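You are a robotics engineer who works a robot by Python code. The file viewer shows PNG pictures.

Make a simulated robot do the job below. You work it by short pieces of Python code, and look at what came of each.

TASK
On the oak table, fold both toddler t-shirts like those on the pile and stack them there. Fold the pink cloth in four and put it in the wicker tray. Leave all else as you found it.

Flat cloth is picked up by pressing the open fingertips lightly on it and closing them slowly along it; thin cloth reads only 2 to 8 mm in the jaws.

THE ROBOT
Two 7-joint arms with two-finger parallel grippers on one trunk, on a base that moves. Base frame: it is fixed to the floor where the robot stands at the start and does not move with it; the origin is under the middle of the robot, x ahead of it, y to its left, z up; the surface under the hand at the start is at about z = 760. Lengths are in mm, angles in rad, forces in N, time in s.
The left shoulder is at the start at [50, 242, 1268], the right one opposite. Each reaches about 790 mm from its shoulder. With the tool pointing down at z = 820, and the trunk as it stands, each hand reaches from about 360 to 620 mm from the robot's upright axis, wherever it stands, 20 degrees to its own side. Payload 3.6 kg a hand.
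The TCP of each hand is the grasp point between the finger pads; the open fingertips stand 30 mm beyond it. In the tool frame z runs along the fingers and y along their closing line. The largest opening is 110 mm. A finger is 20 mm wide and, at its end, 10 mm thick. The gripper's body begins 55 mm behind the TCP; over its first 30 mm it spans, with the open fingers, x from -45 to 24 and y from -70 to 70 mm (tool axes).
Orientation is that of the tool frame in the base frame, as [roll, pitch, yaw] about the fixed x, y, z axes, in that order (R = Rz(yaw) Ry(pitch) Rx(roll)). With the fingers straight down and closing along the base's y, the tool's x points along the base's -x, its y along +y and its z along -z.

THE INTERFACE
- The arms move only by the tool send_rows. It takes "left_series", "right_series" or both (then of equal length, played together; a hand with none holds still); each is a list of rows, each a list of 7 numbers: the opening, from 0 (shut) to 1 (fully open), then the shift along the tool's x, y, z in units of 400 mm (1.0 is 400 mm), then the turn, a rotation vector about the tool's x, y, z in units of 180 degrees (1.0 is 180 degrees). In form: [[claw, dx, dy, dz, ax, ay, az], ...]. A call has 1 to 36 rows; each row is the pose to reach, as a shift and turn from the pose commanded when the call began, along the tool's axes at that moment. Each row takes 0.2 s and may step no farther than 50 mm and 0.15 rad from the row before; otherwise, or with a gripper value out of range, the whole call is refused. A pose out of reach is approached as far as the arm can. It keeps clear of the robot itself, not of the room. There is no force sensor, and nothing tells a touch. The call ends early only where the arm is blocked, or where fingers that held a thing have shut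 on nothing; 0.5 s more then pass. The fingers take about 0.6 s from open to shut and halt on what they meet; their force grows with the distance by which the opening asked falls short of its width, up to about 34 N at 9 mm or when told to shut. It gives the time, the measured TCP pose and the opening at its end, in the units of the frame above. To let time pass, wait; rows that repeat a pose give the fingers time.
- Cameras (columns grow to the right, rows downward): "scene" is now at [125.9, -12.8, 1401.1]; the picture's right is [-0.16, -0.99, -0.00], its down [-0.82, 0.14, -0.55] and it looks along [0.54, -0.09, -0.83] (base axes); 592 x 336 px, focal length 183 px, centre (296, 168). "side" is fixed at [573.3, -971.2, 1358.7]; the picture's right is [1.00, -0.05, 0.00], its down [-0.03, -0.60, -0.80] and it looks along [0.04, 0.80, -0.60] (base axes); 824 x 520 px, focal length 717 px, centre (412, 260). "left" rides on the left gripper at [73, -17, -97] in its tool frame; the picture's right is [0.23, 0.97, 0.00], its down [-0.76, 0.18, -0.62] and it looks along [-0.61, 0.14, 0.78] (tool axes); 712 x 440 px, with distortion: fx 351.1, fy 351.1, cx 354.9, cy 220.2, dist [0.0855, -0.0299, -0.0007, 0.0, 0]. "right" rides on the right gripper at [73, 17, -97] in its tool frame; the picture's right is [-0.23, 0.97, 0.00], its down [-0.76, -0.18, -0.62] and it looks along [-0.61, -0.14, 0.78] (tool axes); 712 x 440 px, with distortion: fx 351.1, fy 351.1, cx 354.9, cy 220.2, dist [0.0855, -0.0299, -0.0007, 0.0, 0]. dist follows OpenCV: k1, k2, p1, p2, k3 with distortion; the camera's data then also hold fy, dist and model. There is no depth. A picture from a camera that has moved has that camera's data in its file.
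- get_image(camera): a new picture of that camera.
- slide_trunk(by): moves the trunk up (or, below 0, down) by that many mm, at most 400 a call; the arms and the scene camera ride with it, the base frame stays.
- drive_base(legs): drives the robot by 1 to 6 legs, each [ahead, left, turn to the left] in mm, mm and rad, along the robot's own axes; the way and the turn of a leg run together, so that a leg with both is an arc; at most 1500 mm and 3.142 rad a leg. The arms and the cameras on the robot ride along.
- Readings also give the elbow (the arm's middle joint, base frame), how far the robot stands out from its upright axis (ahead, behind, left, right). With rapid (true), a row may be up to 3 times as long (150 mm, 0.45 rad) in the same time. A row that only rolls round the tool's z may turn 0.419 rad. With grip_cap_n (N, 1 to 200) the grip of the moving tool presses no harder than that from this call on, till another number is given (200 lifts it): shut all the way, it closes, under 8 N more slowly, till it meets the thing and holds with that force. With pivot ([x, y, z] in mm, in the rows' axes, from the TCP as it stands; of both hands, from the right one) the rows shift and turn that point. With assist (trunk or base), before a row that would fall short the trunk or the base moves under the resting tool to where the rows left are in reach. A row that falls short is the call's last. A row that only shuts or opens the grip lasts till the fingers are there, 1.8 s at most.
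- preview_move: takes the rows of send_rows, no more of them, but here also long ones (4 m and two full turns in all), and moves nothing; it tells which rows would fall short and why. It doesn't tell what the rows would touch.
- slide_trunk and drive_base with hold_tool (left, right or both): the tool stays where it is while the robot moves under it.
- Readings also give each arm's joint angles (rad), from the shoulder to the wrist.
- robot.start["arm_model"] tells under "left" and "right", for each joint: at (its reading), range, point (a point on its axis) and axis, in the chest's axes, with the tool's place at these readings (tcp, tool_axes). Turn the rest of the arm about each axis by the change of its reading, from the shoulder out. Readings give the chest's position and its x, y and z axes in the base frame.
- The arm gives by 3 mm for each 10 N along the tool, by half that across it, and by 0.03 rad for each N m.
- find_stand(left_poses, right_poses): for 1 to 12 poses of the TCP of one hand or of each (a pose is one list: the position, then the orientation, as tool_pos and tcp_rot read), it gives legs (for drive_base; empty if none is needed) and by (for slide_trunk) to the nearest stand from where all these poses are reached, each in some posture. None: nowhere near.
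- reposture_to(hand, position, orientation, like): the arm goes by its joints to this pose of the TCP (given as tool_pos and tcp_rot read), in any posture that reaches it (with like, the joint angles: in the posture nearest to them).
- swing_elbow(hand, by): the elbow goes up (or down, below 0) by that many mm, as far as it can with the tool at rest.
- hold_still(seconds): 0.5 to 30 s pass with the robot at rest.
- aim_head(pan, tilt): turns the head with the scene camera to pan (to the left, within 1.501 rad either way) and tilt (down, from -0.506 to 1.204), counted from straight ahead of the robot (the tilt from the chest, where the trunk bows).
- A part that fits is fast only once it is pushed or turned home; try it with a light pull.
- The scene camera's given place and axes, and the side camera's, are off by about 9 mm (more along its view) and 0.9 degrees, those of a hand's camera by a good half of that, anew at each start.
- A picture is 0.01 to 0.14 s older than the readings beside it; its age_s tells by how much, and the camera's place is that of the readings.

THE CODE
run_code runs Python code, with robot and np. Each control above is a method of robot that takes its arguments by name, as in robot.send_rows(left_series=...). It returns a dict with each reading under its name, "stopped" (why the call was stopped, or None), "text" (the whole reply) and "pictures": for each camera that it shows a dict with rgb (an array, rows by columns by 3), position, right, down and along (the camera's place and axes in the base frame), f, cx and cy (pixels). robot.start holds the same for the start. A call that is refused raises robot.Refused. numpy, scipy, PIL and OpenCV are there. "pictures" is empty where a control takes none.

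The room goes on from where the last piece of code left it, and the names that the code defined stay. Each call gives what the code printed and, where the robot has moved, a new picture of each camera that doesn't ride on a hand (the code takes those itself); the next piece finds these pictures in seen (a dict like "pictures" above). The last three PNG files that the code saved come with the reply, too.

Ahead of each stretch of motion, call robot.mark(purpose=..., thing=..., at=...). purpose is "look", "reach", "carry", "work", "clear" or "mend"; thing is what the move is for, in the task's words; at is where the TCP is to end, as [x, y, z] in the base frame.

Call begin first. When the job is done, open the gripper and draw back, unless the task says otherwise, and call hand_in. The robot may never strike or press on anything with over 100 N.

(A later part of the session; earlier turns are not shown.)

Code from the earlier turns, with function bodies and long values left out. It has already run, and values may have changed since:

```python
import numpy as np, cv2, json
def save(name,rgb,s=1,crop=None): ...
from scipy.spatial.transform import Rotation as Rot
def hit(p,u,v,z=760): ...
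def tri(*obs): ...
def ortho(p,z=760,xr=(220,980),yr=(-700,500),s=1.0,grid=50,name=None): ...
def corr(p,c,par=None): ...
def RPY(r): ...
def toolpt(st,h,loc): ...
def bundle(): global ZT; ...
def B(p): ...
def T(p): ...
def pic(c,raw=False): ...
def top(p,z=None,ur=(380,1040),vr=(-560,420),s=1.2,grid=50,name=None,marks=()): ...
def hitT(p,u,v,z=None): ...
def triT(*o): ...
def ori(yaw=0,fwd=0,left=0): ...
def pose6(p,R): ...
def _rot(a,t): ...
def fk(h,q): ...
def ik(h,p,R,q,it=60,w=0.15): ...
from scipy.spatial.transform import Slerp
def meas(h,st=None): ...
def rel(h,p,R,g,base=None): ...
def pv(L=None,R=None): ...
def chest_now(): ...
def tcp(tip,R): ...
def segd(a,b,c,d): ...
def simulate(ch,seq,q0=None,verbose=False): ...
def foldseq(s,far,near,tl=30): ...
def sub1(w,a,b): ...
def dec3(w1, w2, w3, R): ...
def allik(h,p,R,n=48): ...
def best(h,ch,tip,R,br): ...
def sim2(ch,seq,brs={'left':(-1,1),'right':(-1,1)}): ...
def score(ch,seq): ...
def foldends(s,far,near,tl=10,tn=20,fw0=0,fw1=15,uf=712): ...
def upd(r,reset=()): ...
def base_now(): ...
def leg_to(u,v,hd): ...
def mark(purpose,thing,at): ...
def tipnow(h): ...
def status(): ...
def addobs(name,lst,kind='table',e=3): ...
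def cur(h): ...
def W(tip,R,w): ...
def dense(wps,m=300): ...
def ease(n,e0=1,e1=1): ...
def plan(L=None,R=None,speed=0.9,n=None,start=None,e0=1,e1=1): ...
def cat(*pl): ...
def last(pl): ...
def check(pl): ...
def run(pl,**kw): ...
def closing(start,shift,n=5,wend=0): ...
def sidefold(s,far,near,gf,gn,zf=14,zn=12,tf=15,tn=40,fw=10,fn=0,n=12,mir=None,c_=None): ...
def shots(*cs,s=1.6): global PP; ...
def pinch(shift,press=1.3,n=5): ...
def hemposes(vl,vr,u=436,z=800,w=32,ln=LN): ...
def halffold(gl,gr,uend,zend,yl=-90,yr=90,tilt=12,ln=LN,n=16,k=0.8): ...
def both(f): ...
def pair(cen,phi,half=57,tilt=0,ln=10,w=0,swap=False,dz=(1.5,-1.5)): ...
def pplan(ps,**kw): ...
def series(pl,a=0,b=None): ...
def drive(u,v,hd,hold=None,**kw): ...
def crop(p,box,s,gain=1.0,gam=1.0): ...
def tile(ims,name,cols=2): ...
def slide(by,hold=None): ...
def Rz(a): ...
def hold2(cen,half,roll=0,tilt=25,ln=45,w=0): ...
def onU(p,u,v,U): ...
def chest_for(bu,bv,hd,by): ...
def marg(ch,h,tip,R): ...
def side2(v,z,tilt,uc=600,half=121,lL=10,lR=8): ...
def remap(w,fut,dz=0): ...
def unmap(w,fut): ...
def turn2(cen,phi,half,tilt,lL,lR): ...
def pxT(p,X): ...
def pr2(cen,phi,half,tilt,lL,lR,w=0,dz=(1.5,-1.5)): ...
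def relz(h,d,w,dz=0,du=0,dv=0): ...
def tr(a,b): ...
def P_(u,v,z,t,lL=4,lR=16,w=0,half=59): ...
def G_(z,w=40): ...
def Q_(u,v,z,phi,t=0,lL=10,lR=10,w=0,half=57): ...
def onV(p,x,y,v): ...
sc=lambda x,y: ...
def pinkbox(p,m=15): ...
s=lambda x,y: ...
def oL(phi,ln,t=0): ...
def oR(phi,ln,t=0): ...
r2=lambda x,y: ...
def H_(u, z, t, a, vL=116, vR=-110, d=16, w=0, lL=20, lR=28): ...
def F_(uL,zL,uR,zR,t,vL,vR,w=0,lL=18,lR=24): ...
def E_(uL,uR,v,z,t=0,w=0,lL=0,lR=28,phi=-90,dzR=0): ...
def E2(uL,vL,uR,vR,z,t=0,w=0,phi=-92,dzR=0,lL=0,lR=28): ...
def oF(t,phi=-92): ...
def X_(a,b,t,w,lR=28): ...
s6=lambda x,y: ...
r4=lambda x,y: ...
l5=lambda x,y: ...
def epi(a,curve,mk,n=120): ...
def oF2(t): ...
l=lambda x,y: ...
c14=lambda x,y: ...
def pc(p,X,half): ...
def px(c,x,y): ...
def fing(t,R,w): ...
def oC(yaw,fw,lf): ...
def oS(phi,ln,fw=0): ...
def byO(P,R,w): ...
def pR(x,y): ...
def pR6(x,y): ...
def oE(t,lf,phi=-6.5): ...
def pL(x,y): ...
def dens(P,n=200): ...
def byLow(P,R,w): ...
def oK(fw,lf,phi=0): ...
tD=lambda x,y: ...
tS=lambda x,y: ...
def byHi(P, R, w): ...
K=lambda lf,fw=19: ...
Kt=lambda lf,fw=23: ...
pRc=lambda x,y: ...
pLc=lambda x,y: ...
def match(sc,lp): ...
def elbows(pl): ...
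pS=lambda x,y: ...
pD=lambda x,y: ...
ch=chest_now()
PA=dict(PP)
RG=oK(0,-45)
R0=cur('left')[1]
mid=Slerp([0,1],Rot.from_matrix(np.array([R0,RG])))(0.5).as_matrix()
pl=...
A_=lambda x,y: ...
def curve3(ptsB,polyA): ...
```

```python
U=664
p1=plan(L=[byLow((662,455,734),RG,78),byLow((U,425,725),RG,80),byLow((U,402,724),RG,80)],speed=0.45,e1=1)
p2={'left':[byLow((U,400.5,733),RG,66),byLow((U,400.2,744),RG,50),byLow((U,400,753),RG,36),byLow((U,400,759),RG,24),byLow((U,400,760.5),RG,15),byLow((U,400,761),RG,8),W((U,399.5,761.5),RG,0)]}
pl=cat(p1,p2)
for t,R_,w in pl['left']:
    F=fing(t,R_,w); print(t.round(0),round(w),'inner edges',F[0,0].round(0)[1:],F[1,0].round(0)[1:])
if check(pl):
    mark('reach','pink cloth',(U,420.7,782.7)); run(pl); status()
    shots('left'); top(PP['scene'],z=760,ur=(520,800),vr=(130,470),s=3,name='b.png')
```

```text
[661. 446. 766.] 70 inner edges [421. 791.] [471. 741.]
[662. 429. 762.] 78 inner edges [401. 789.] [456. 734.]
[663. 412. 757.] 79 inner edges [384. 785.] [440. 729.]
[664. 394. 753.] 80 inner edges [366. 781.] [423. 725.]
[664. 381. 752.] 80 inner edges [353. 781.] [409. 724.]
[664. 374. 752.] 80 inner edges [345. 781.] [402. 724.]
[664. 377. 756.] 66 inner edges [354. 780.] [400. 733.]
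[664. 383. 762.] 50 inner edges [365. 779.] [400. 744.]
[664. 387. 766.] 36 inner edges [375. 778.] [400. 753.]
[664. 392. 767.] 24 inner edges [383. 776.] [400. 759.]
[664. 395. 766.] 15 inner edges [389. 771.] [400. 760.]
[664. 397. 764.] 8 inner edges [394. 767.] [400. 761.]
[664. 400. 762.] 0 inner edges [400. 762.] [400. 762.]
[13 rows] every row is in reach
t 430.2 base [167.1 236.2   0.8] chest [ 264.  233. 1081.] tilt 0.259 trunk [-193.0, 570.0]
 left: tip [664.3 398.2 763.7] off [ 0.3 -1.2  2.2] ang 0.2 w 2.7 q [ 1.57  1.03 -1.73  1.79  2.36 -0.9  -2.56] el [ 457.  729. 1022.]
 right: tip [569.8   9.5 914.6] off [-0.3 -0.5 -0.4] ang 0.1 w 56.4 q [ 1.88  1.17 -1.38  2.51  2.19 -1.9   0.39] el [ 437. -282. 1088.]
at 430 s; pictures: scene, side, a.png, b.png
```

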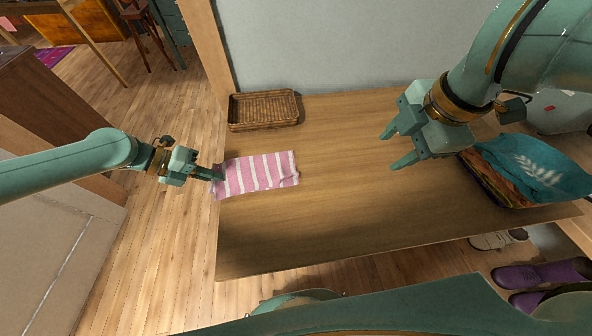

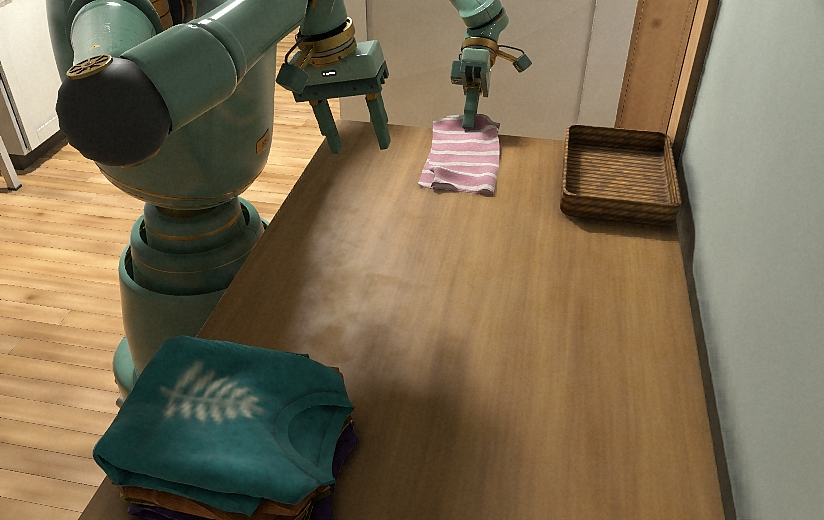

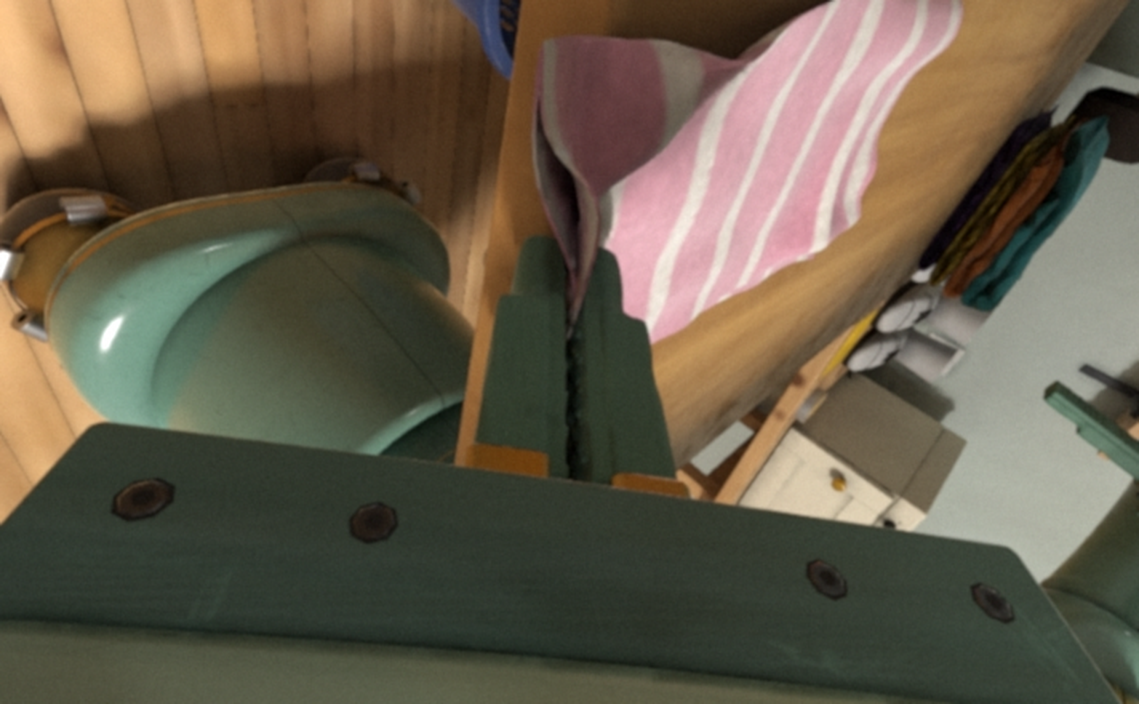

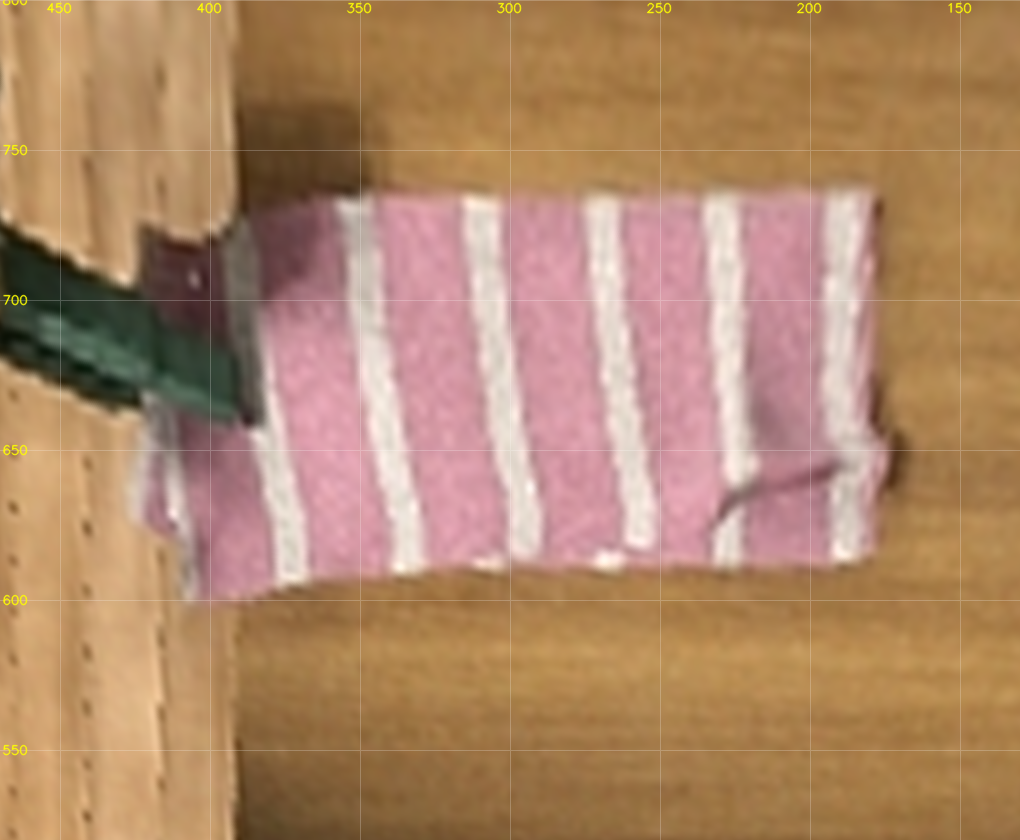

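```python
pl=plan(L=[W((U,416,786),oK(0,-43),0),W((U,441,824),oK(0,-36),0),W((U,466,856),oK(0,-28),0)],speed=0.4)
nxt=plan(L=[W((U,440,866),oK(0,-12),0),W((U,400,858),oK(0,2),0),W((U,358,822),oK(0,15),0),W((U,333,775),oK(0,24),0)],speed=0.6,start=last(pl))
check(cat(pl,nxt)); elbows(cat(pl,nxt))
if check(pl):
    mark('work','pink cloth',(U,480,882)); run(pl); status()
    shots('left'); top(PP['scene'],z=760,ur=(520,800),vr=(220,560),s=3,name='b.png'); save('c.png',PP['side']['rgb'],6,(390,30,560,190))
```

```text
[20 rows] every row is in reach
left lowest elbow [419. 718. 932.] row 3 end [ 593.  510. 1064.] q [ 1.82  0.19 -1.88  1.61  2.18 -2.07 -1.02]
[8 rows] every row is in reach
t 432.3 base [167.1 236.3   0.8] chest [ 265.  233. 1081.] tilt 0.259 trunk [-193.0, 570.0]
 left: tip [663.5 465.9 855.6] off [-0.6 -0.1 -0.4] ang 0.2 w 2.3 q [ 1.94  1.13 -1.78  1.91  2.33 -1.32 -2.11] el [ 437.  746. 1086.]
 right: tip [570.1   9.9 914.6] off [ 0.  -0.1 -0.4] ang 0.1 w 56.4 q [ 1.88  1.17 -1.38  2.51  2.2  -1.9   0.39] el [ 437. -282. 1088.]
at 432 s; pictures: scene, side, a.png, b.png, c.png
```

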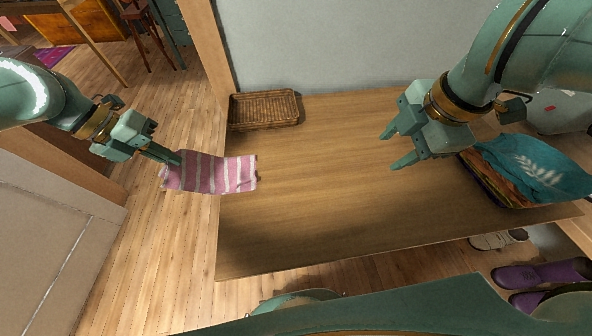

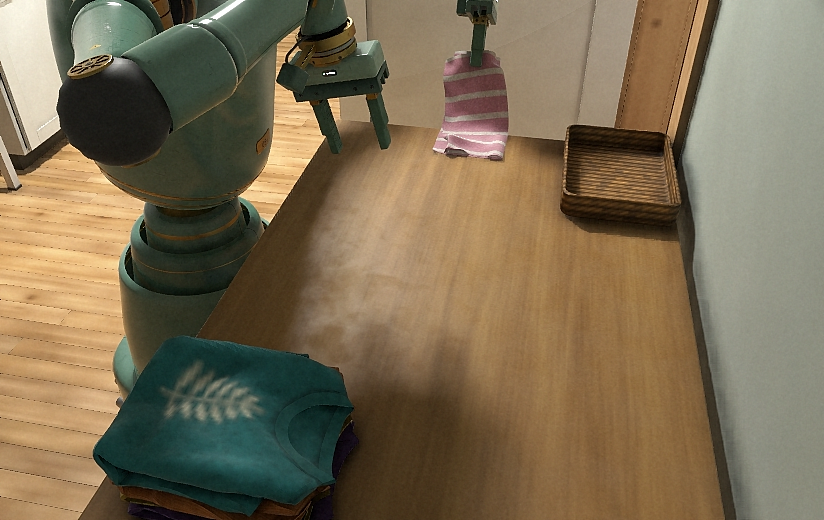

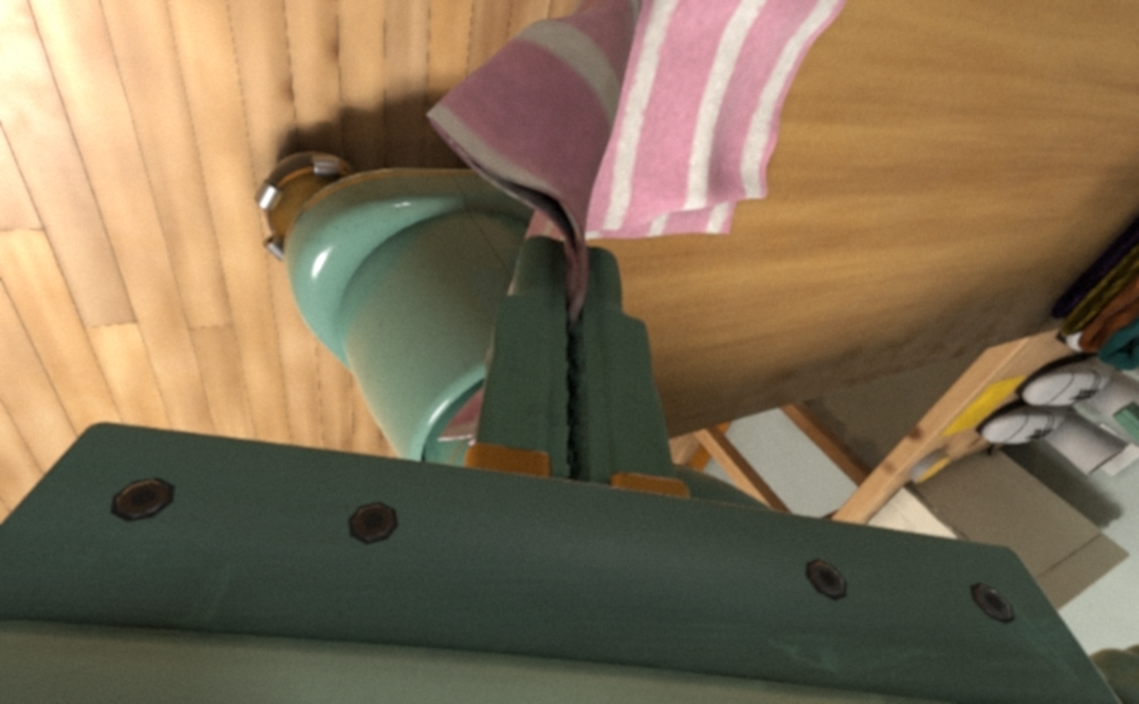

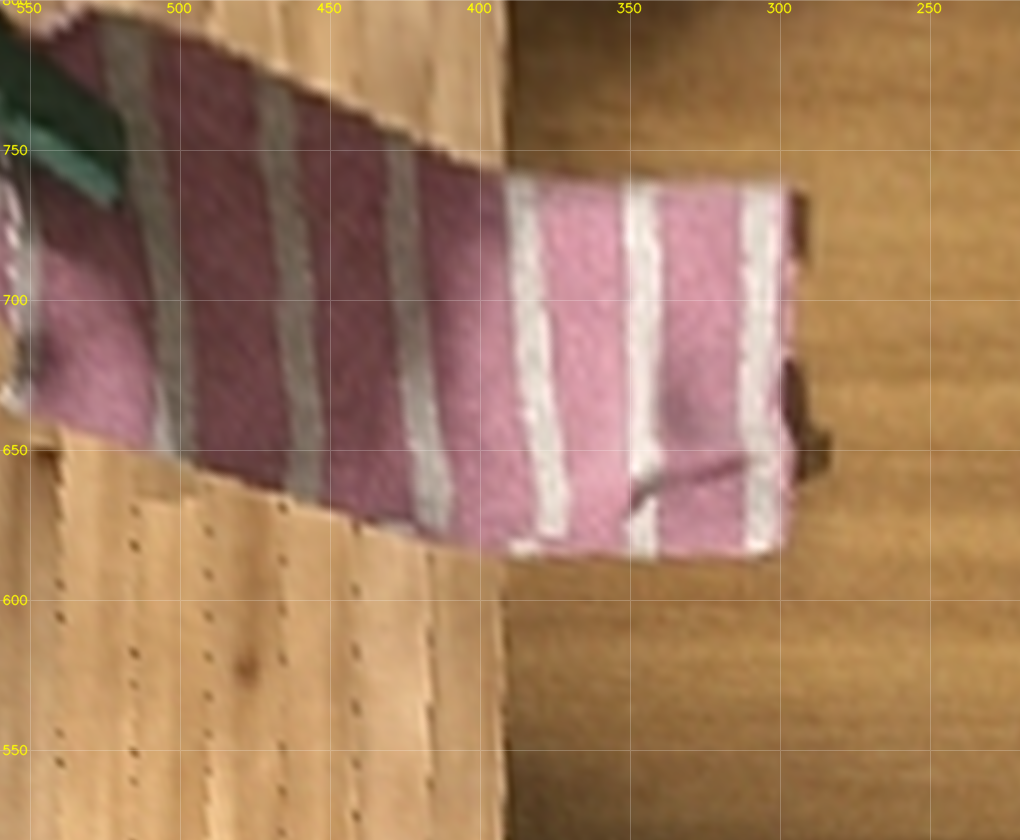

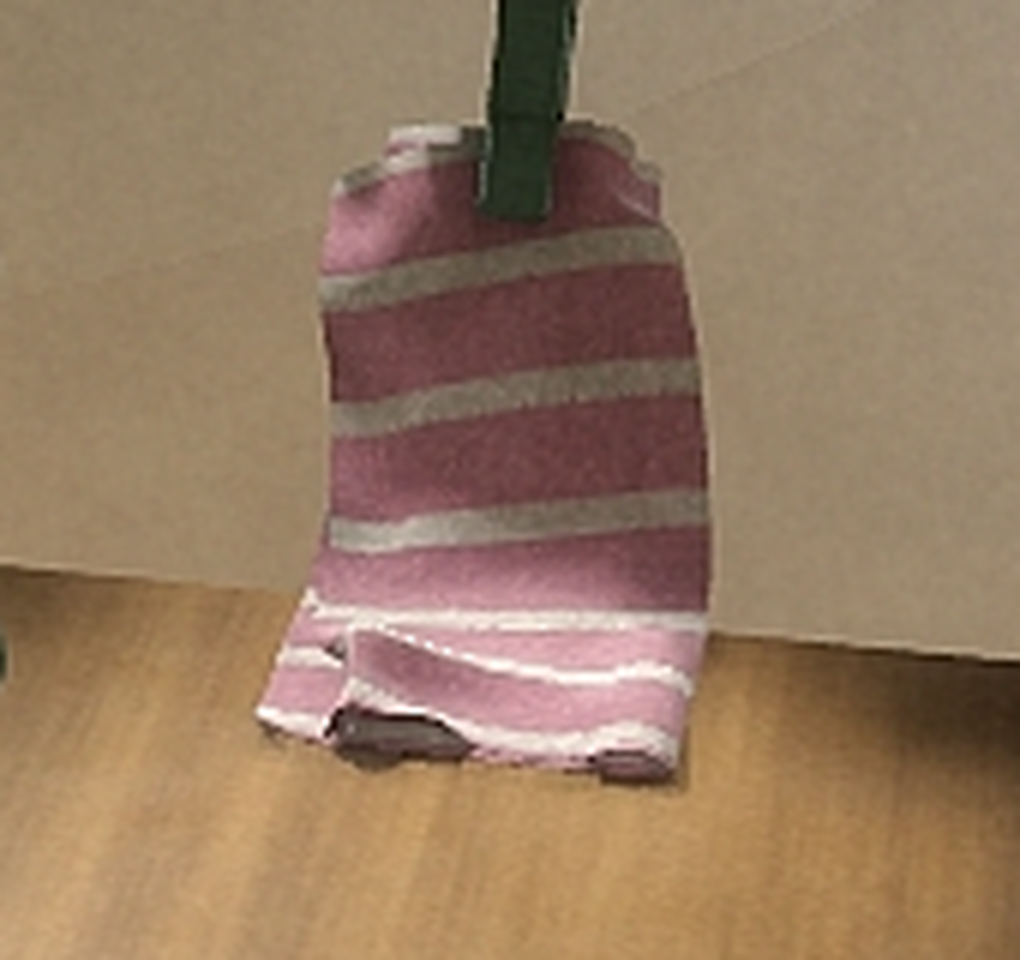

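```python
pl=plan(L=[W((U,470,863),oK(0,-23),0),W((665,442,869),oK(0,-7),0),W((666,402,860),oK(0,9),0),W((667,362,829),oK(0,21),0),W((667,340,797),oK(0,26),0),W((667,335,782),oK(0,27),0)],speed=0.6)
elbows(pl)
if check(pl):
    mark('work','pink cloth',(667,321,809)); run(pl); status()
    shots('left'); top(PP['scene'],z=760,ur=(520,800),vr=(220,560),s=3,name='b.png'); save('c.png',PP['side']['rgb'],6,(390,50,560,200))
```

```text
left lowest elbow [ 450.  738. 1045.] row 2 end [ 594.  499. 1072.] q [ 1.86  0.15 -1.91  1.57  2.23 -2.1  -1.01]
[13 rows] every row is in reach
t 435.3 base [167.1 236.3   0.8] chest [ 264.  233. 1081.] tilt 0.259 trunk [-193.0, 570.0]
 left: tip [667.2 333.9 782. ] off [ 0.1 -1.1 -0. ] ang 0.3 w 2.3 q [ 2.05  0.05 -2.17  1.58  2.28 -1.76 -1.19] el [ 590.  470. 1128.]
 right: tip [570.2   9.6 914.6] off [ 0.2 -0.4 -0.4] ang 0.1 w 56.4 q [ 1.88  1.17 -1.38  2.5   2.19 -1.9   0.39] el [ 437. -282. 1089.]
at 435 s; pictures: scene, side, a.png, b.png, c.png
```

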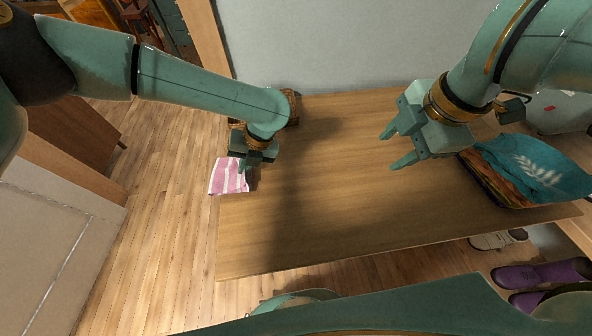

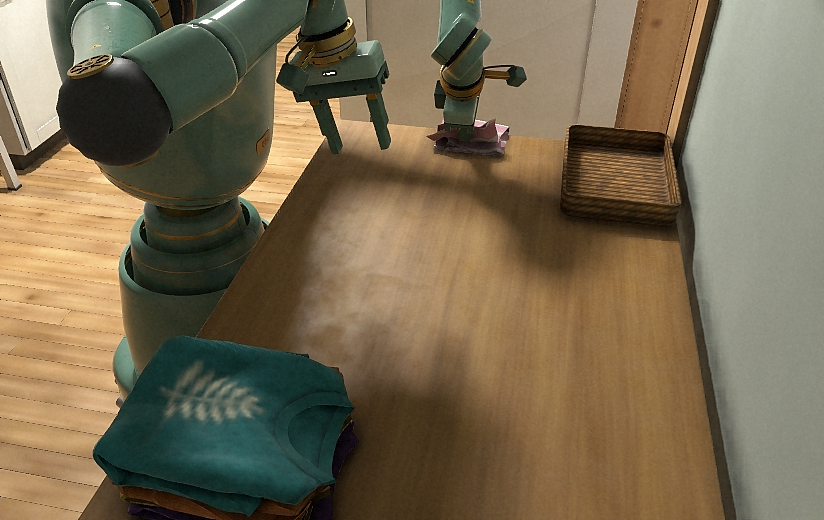

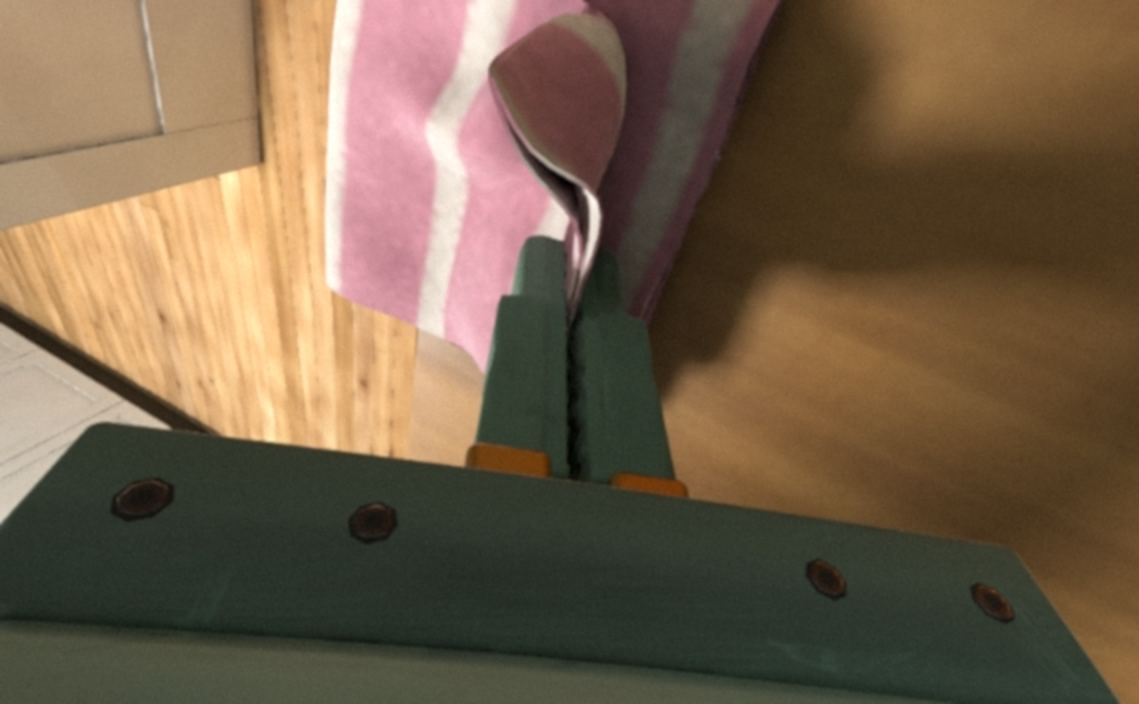

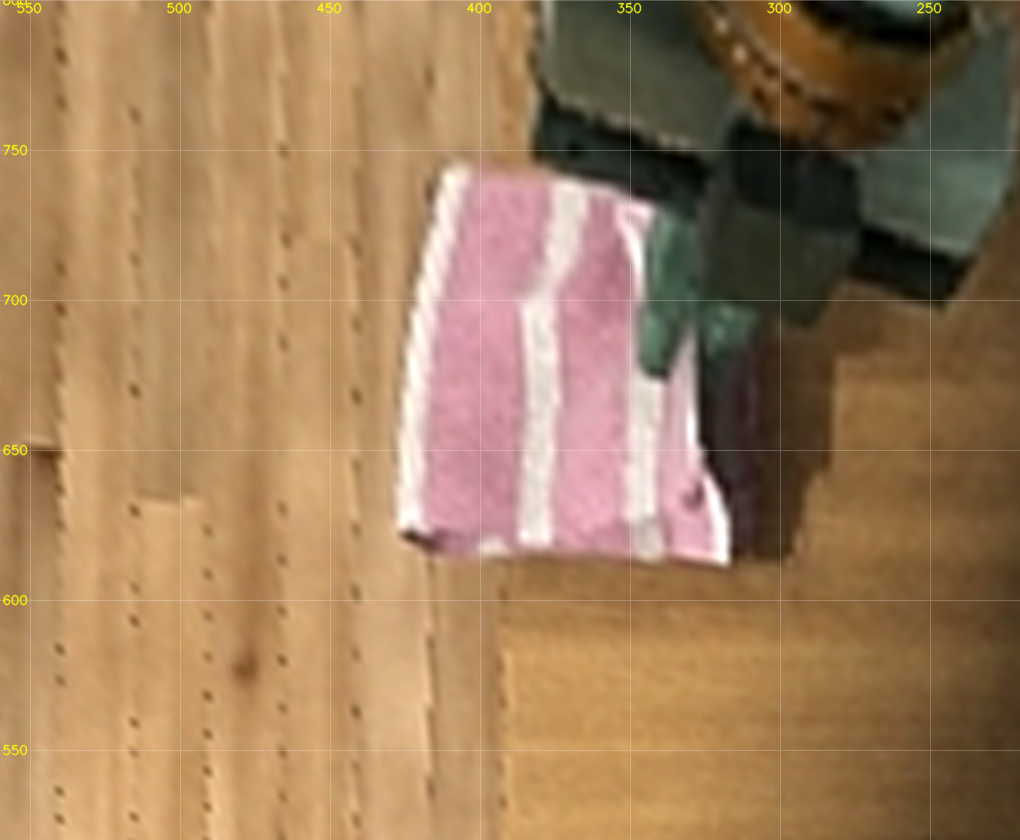

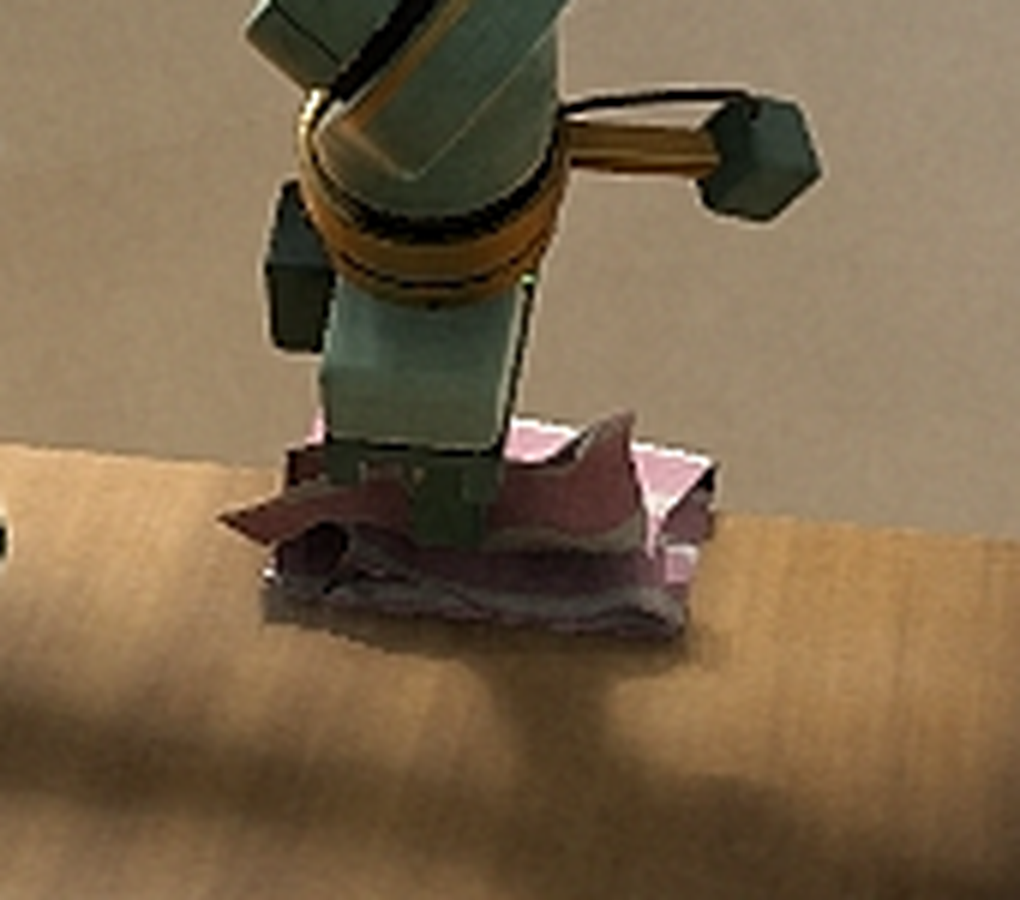

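```python
S6=lambda x,y:(PP['side'],390+x/6,50+y/6)
print('far corner',triT(pL(490,68),S6(632,412)))
print('far kink',triT(pL(590,12),S6(645,545)))
print('edge bend',triT(pL(590,190),S6(545,465)))
for x,y in [(780,0),(718,160),(650,320)]: print('low end',hitT(*pL(x,y),760).round(1))
for x,y in [(338,0),(327,170),(328,288)]: print('fold',hitT(*pL(x,y),765).round(1),hitT(*pL(x,y),775).round(1))
for x,y in [(417,330),(410,455)]: print('table edge',hitT(*pL(x,y),758).round(1))
tile([crop(PP['left'],(190,0,500,260),3,1.3),crop(PP['scene'],(200,140,290,205),10,1.3)],'e7.png',cols=2)
for lf in (35,40,45):
    for fw in (0,-10,10):
        q=plan(L=[W((667,331,780),oK(fw,lf),0)]); print(lf,fw,end=' '); check(q)
```

```text
far corner (array([714.2, 349.3, 807.7]), array([0.1, 0.1]))
far kink (array([721.1, 351. , 764.9]), array([0.4, 0.4]))
edge bend (array([694.2, 329. , 797.6]), array([2.4, 2.4]))
low end [733.7 312.1 760. ]
low end [700.7 311.5 760. ]
low end [651.4 312.4 760. ]
fold [703.7 424.6 765. ] [706.3 415.1 775. ]
fold [653.  431.6 765. ] [659.3 421.5 775. ]
fold [604.7 433.6 765. ] [614.4 423.4 775. ]
table edge [600.4 396.6 758. ]
table edge [527.2 394.5 758. ]
35 0 [2 rows] every row is in reach
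35 -10 [2 rows] every row is in reach
35 10 [2 rows] every row is in reach
40 0 [2 rows] every row is in reach
40 -10 [4 rows] every row is in reach
40 10 [4 rows] every row is in reach
45 0 [4 rows] every row is in reach
45 -10 [4 rows] every row is in reach
45 10 [4 rows] every row is in reach
at 435 s; pictures: scene, side, e7.png
```

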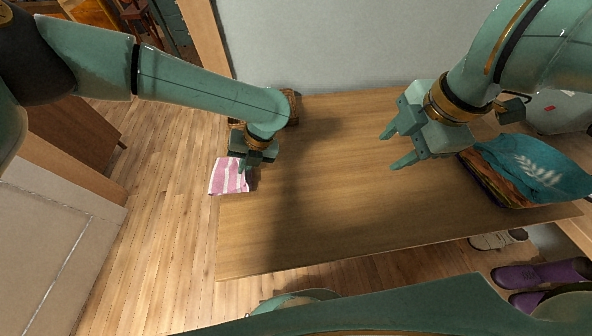

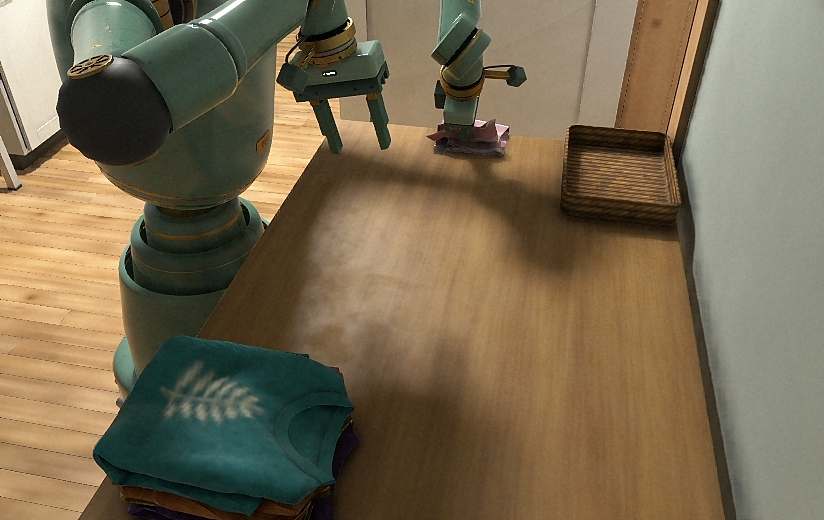

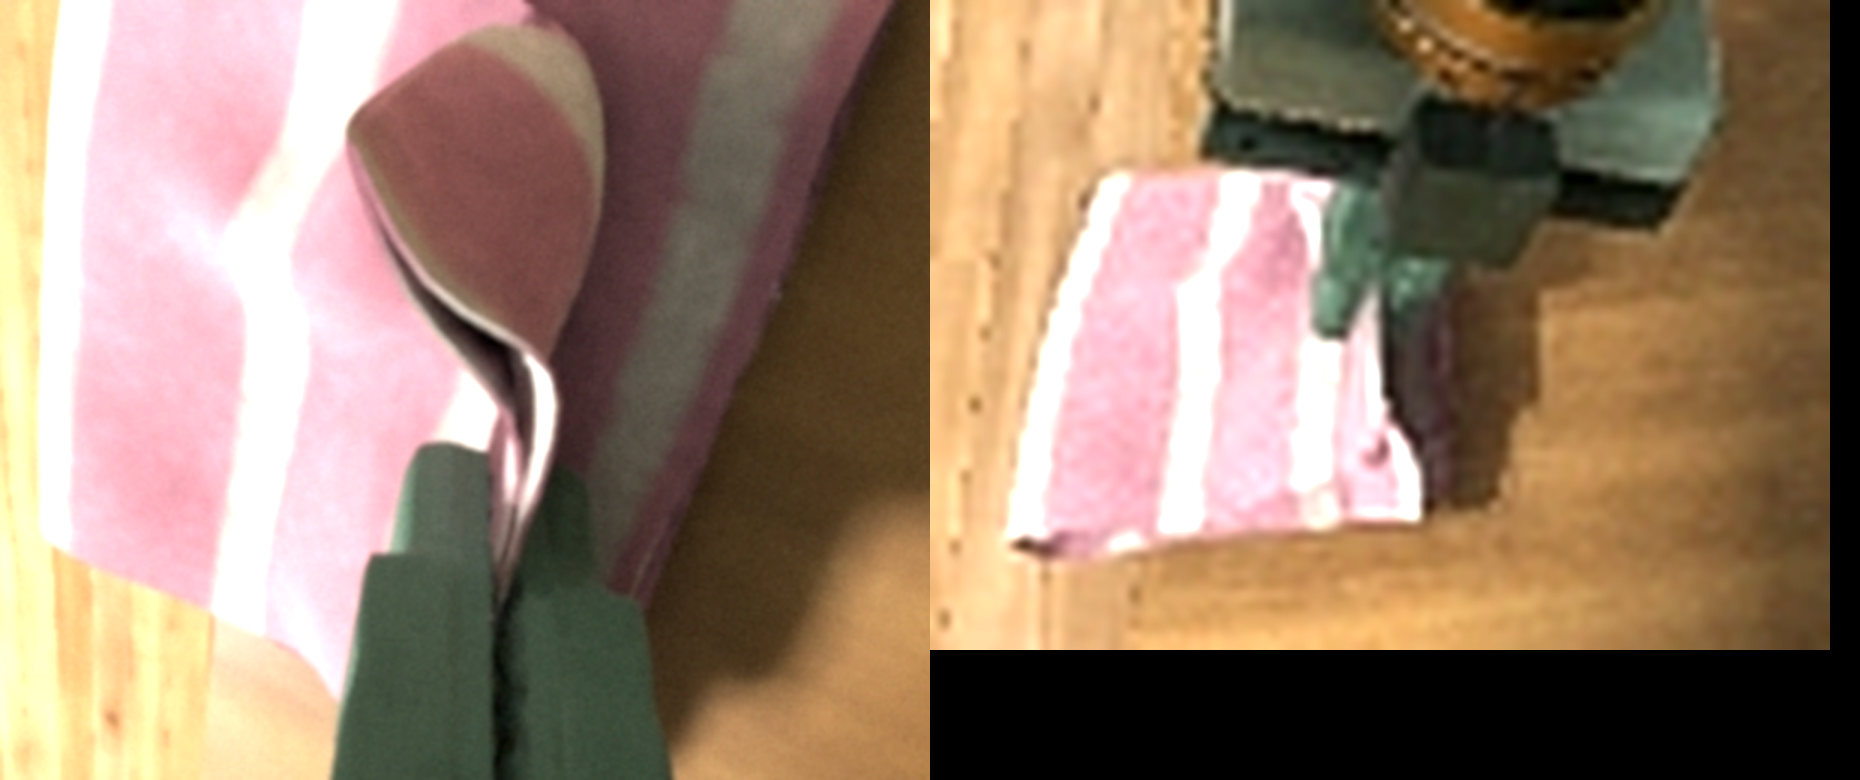

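```python
RF=oK(0,42)
p1=plan(L=[W((667,336,777.5),RF,0)],speed=0.7)
P=np.array([667,336,777.5])
p2={'left':[byLow(P,RF,9),byLow(P+[0,-5,0],RF,18),byLow(P+[0,-14,0.5],RF,24),byLow(P+[0,-26,3],RF,28),byLow(P+[0,-36,10],RF,32),byLow(P+[0,-40,24],oK(0,38),36),byLow(P+[0,-38,36],oK(0,33),40)]}
pl=cat(p1,p2); elbows(pl)
if check(pl):
    mark('clear','pink cloth',(667,298,849)); run(pl); status()
    shots('left'); top(PP['scene'],z=760,ur=(520,800),vr=(220,560),s=3,name='b.png'); save('c.png',PP['side']['rgb'],6,(390,50,560,200))
```

```text
left lowest elbow [ 592.  436. 1072.] row 4 end [ 592.  455. 1111.] q [ 1.98  0.01 -1.98  1.48  2.44 -2.19 -0.97]
[11 rows] every row is in reach
t 438.7 base [167.1 236.3   0.8] chest [ 265.  233. 1079.] tilt 0.261 trunk [-193.0, 570.0]
 left: tip [667.3 315.  823.2] off [ 0.2  0.1 -1.3] ang 0.4 w 40.3 q [ 2.04 -0.01 -2.04  1.49  2.44 -2.09 -1.03] el [ 590.  448. 1125.]
 right: tip [570.1   9.7 914.6] off [ 0.1 -0.3 -0.4] ang 0.1 w 56.4 q [ 1.89  1.17 -1.38  2.51  2.2  -1.9   0.39] el [ 437. -282. 1088.]
at 439 s; pictures: scene, side, a.png, b.png, c.png
```

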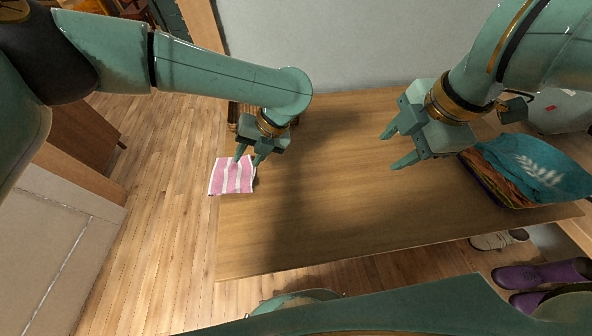

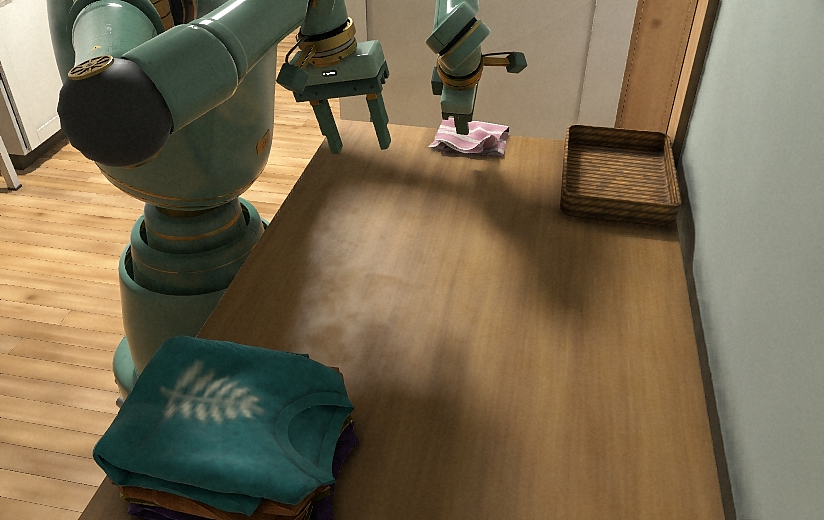

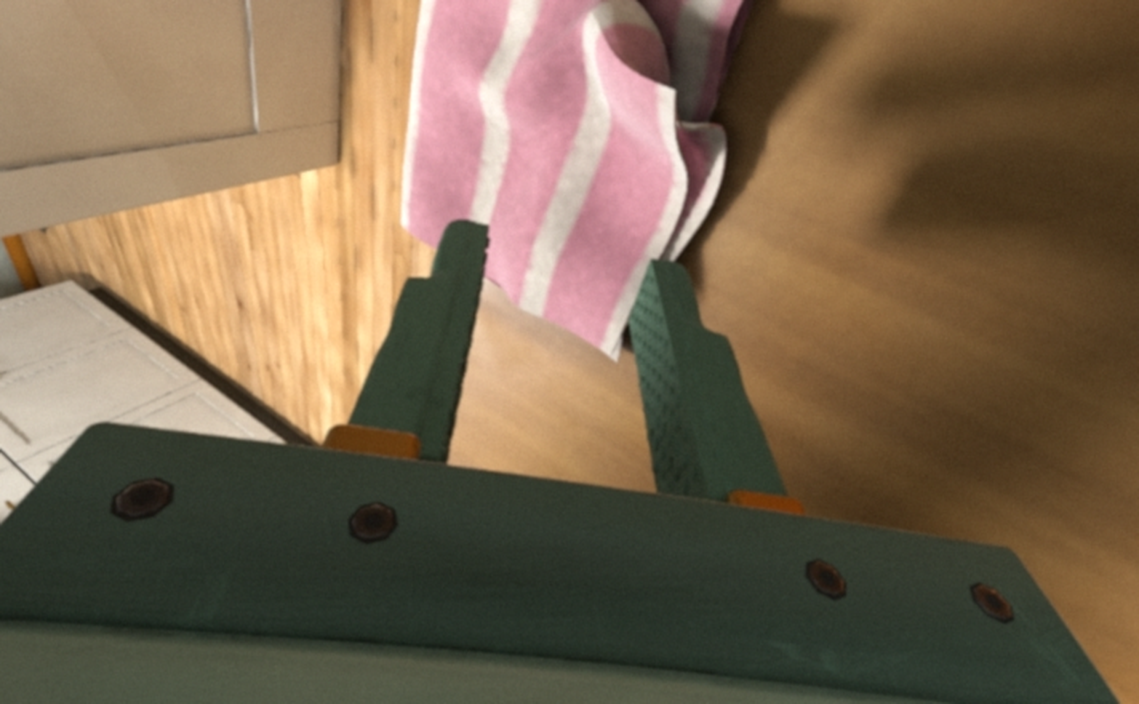

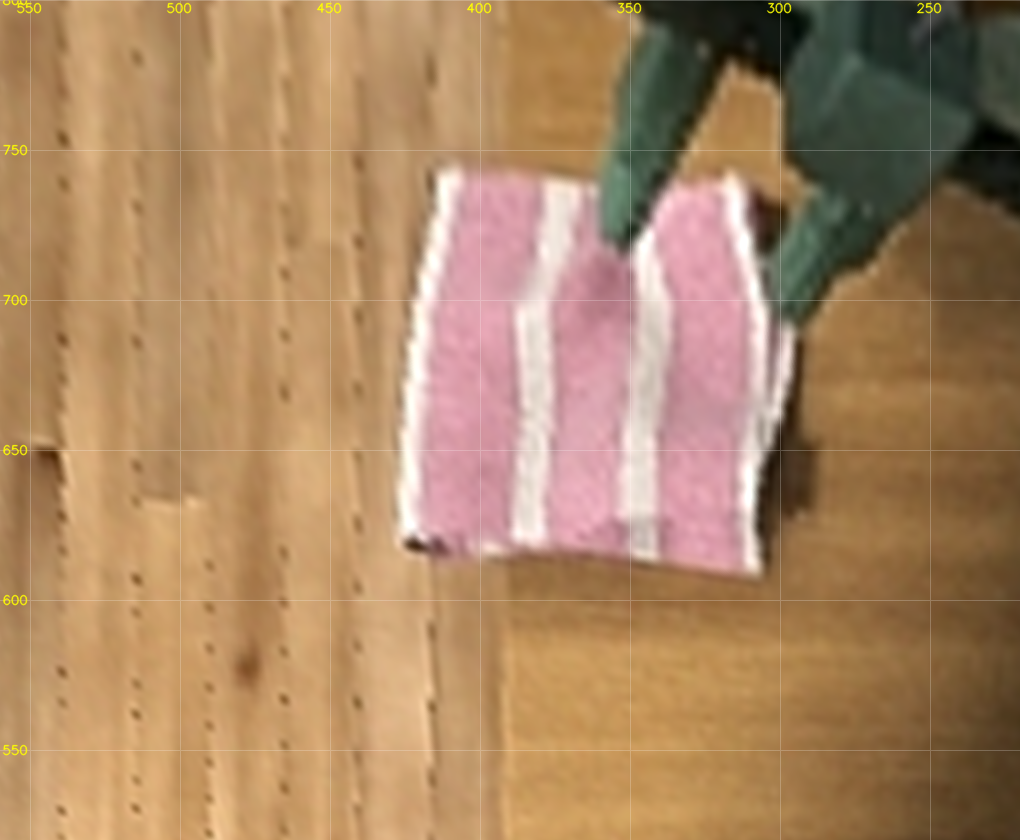

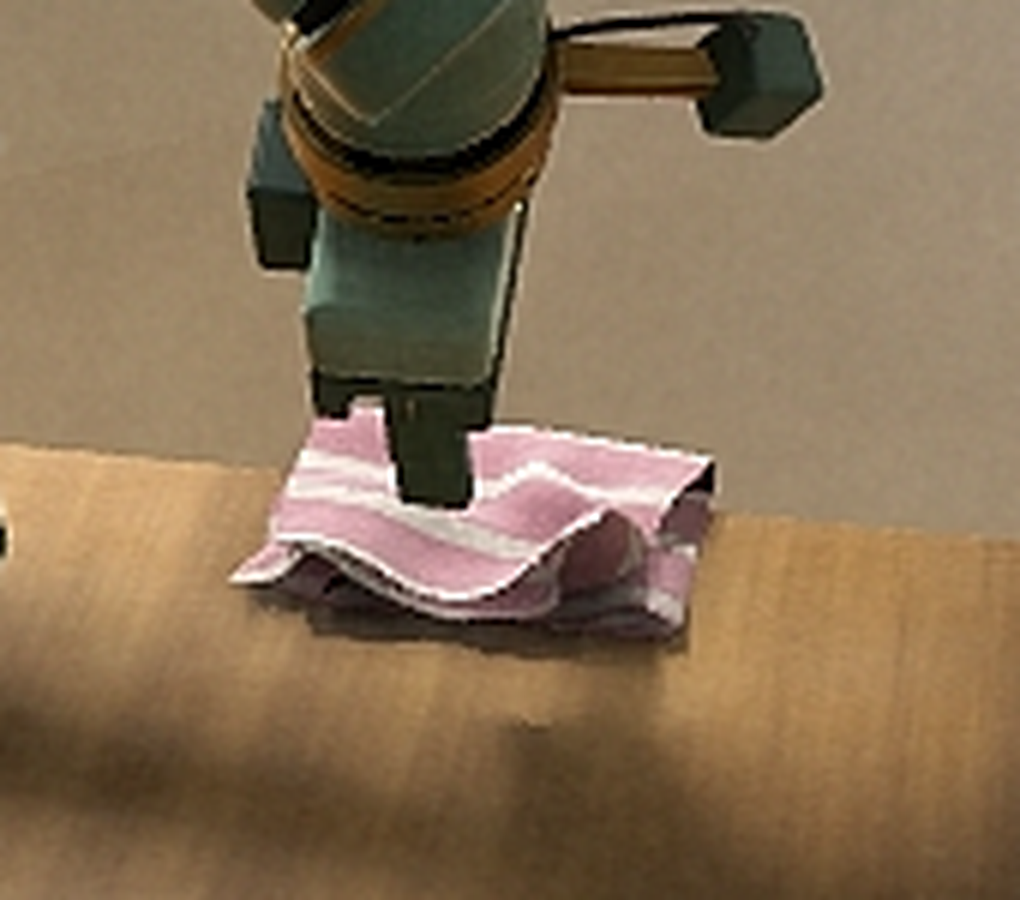

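```python
def oP(psi,lf): return Rot.from_euler('x',lf,degrees=True).as_matrix()@ori(180,psi,0)
print(oP(0,-45).round(2)-oK(0,-45).round(2))
RG=oP(20,-45); print(RG.round(2))
pa=plan(L=[W((667,365,838),oP(6,8),56),W((668,440,825),oP(14,-24),72),W((668,478,778),RG,80)],speed=1.0)
pb=plan(L=[byLow((668,402,724),RG,80),W((668,400,762),RG,0)],start=last(pa))
pc=plan(L=[W((675,405,850),RG,0),W((780,330,925),RG,0),W((915,235,915),RG,0),W((920,240,860),RG,0),W((920,305,782),RG,0)],start=last(pb))
for p in (pa,cat(pa,pb),cat(pa,pb,pc)): check(p); elbows(p)
for t in [(920,305,782),(920,240,860),(915,235,915)]:
    print(t,[ (psi,lf,marg(ch,'left',np.array(t,float),oP(psi,lf))) for psi in (15,20,28) for lf in (-35,-45,-52)])
PB=dict(PP)
```

```text
[[0. 0. 0.]
 [0. 0. 0.]
 [0. 0. 0.]]
[[ 0.94 -0.    0.34]
 [ 0.24 -0.71 -0.66]
 [ 0.24  0.71 -0.66]]
[11 rows] every row is in reach
left lowest elbow [341. 761. 961.] row 11 end [341. 761. 961.] q [ 0.57  1.2  -0.6   1.99  1.92 -0.91 -2.41]
[17 rows] every row is in reach
left lowest elbow [373. 708. 886.] row 14 end [368. 728. 911.] q [ 0.64  0.99 -0.69  2.06  1.58 -0.97 -2.1 ]
[32 rows] every row is in reach
left lowest elbow [373. 708. 886.] row 14 end [561. 505. 936.] q [ 1.29  0.14 -0.57  0.71  1.6  -1.3  -2.54]
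(920, 305, 782) [(15, -35, -0.0), (15, -45, -0.2), (15, -52, -0.7), (20, -35, 0.5), (20, -45, 0.4), (20, -52, 0.2), (28, -35, 1.3), (28, -45, 1.2), (28, -52, 1.1)]
(920, 240, 860) [(15, -35, 0.0), (15, -45, 0.1), (15, -52, 0.1), (20, -35, 0.6), (20, -45, 0.7), (20, -52, 0.7), (28, -35, 1.4), (28, -45, 1.5), (28, -52, 1.5)]
(915, 235, 915) [(15, -35, 0.2), (15, -45, 0.4), (15, -52, 0.4), (20, -35, 0.8), (20, -45, 0.9), (20, -52, 1.0), (28, -35, 1.6), (28, -45, 1.8), (28, -52, 1.9)]
at 439 s; pictures: scene, side
```

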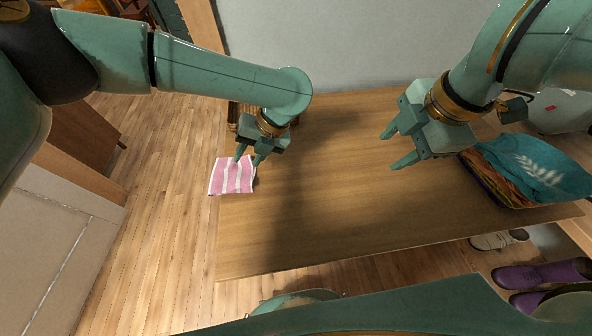

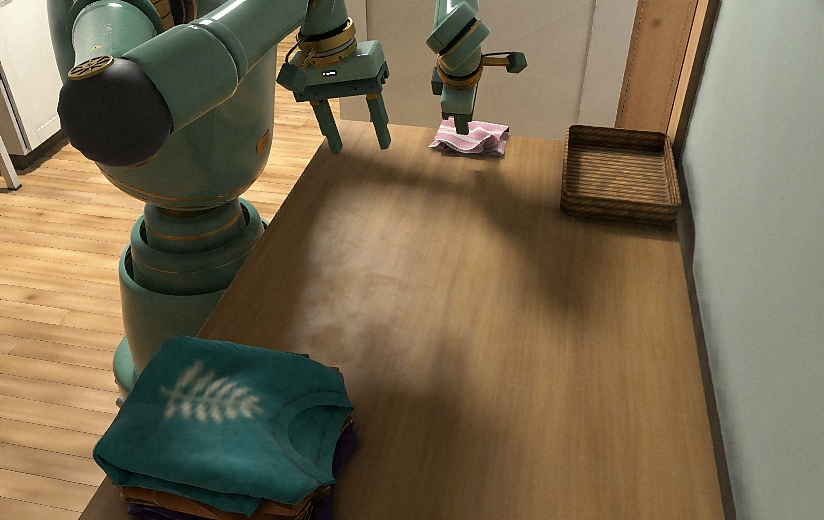

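```python
RG=oP(22,-45)
pa=plan(L=[W((667,365,838),oP(7,8),56),W((668,438,825),oP(15,-24),72),W((668,468,778),RG,80)],speed=1.0)
print(min(fing(*r)[...,2].min() for r in pa['left'][:7]))
if check(pa):
    mark('reach','pink cloth',(657,488,798)); run(pa); status()
    shots('left'); top(PP['scene'],z=760,ur=(520,800),vr=(220,560),s=3,name='b.png'); save('c.png',PP['side']['rgb'],6,(390,50,560,200))
```

```text
810.1582095986698
[11 rows] every row is in reach
t 442.0 base [167.1 236.3   0.8] chest [ 265.  233. 1079.] tilt 0.261 trunk [-193.0, 570.0]
 left: tip [668.7 467.9 778.1] off [ 0.6 -0.1  0.1] ang 0.2 w 80.4 q [ 1.3   1.33 -1.48  2.03  1.94 -0.55 -2.5 ] el [ 367.  772. 1025.]
 right: tip [570.1   9.9 914.7] off [ 0.  -0.1 -0.3] ang 0.1 w 56.4 q [ 1.89  1.17 -1.38  2.51  2.2  -1.9   0.39] el [ 437. -282. 1088.]
at 442 s; pictures: scene, side, a.png, b.png, c.png
```

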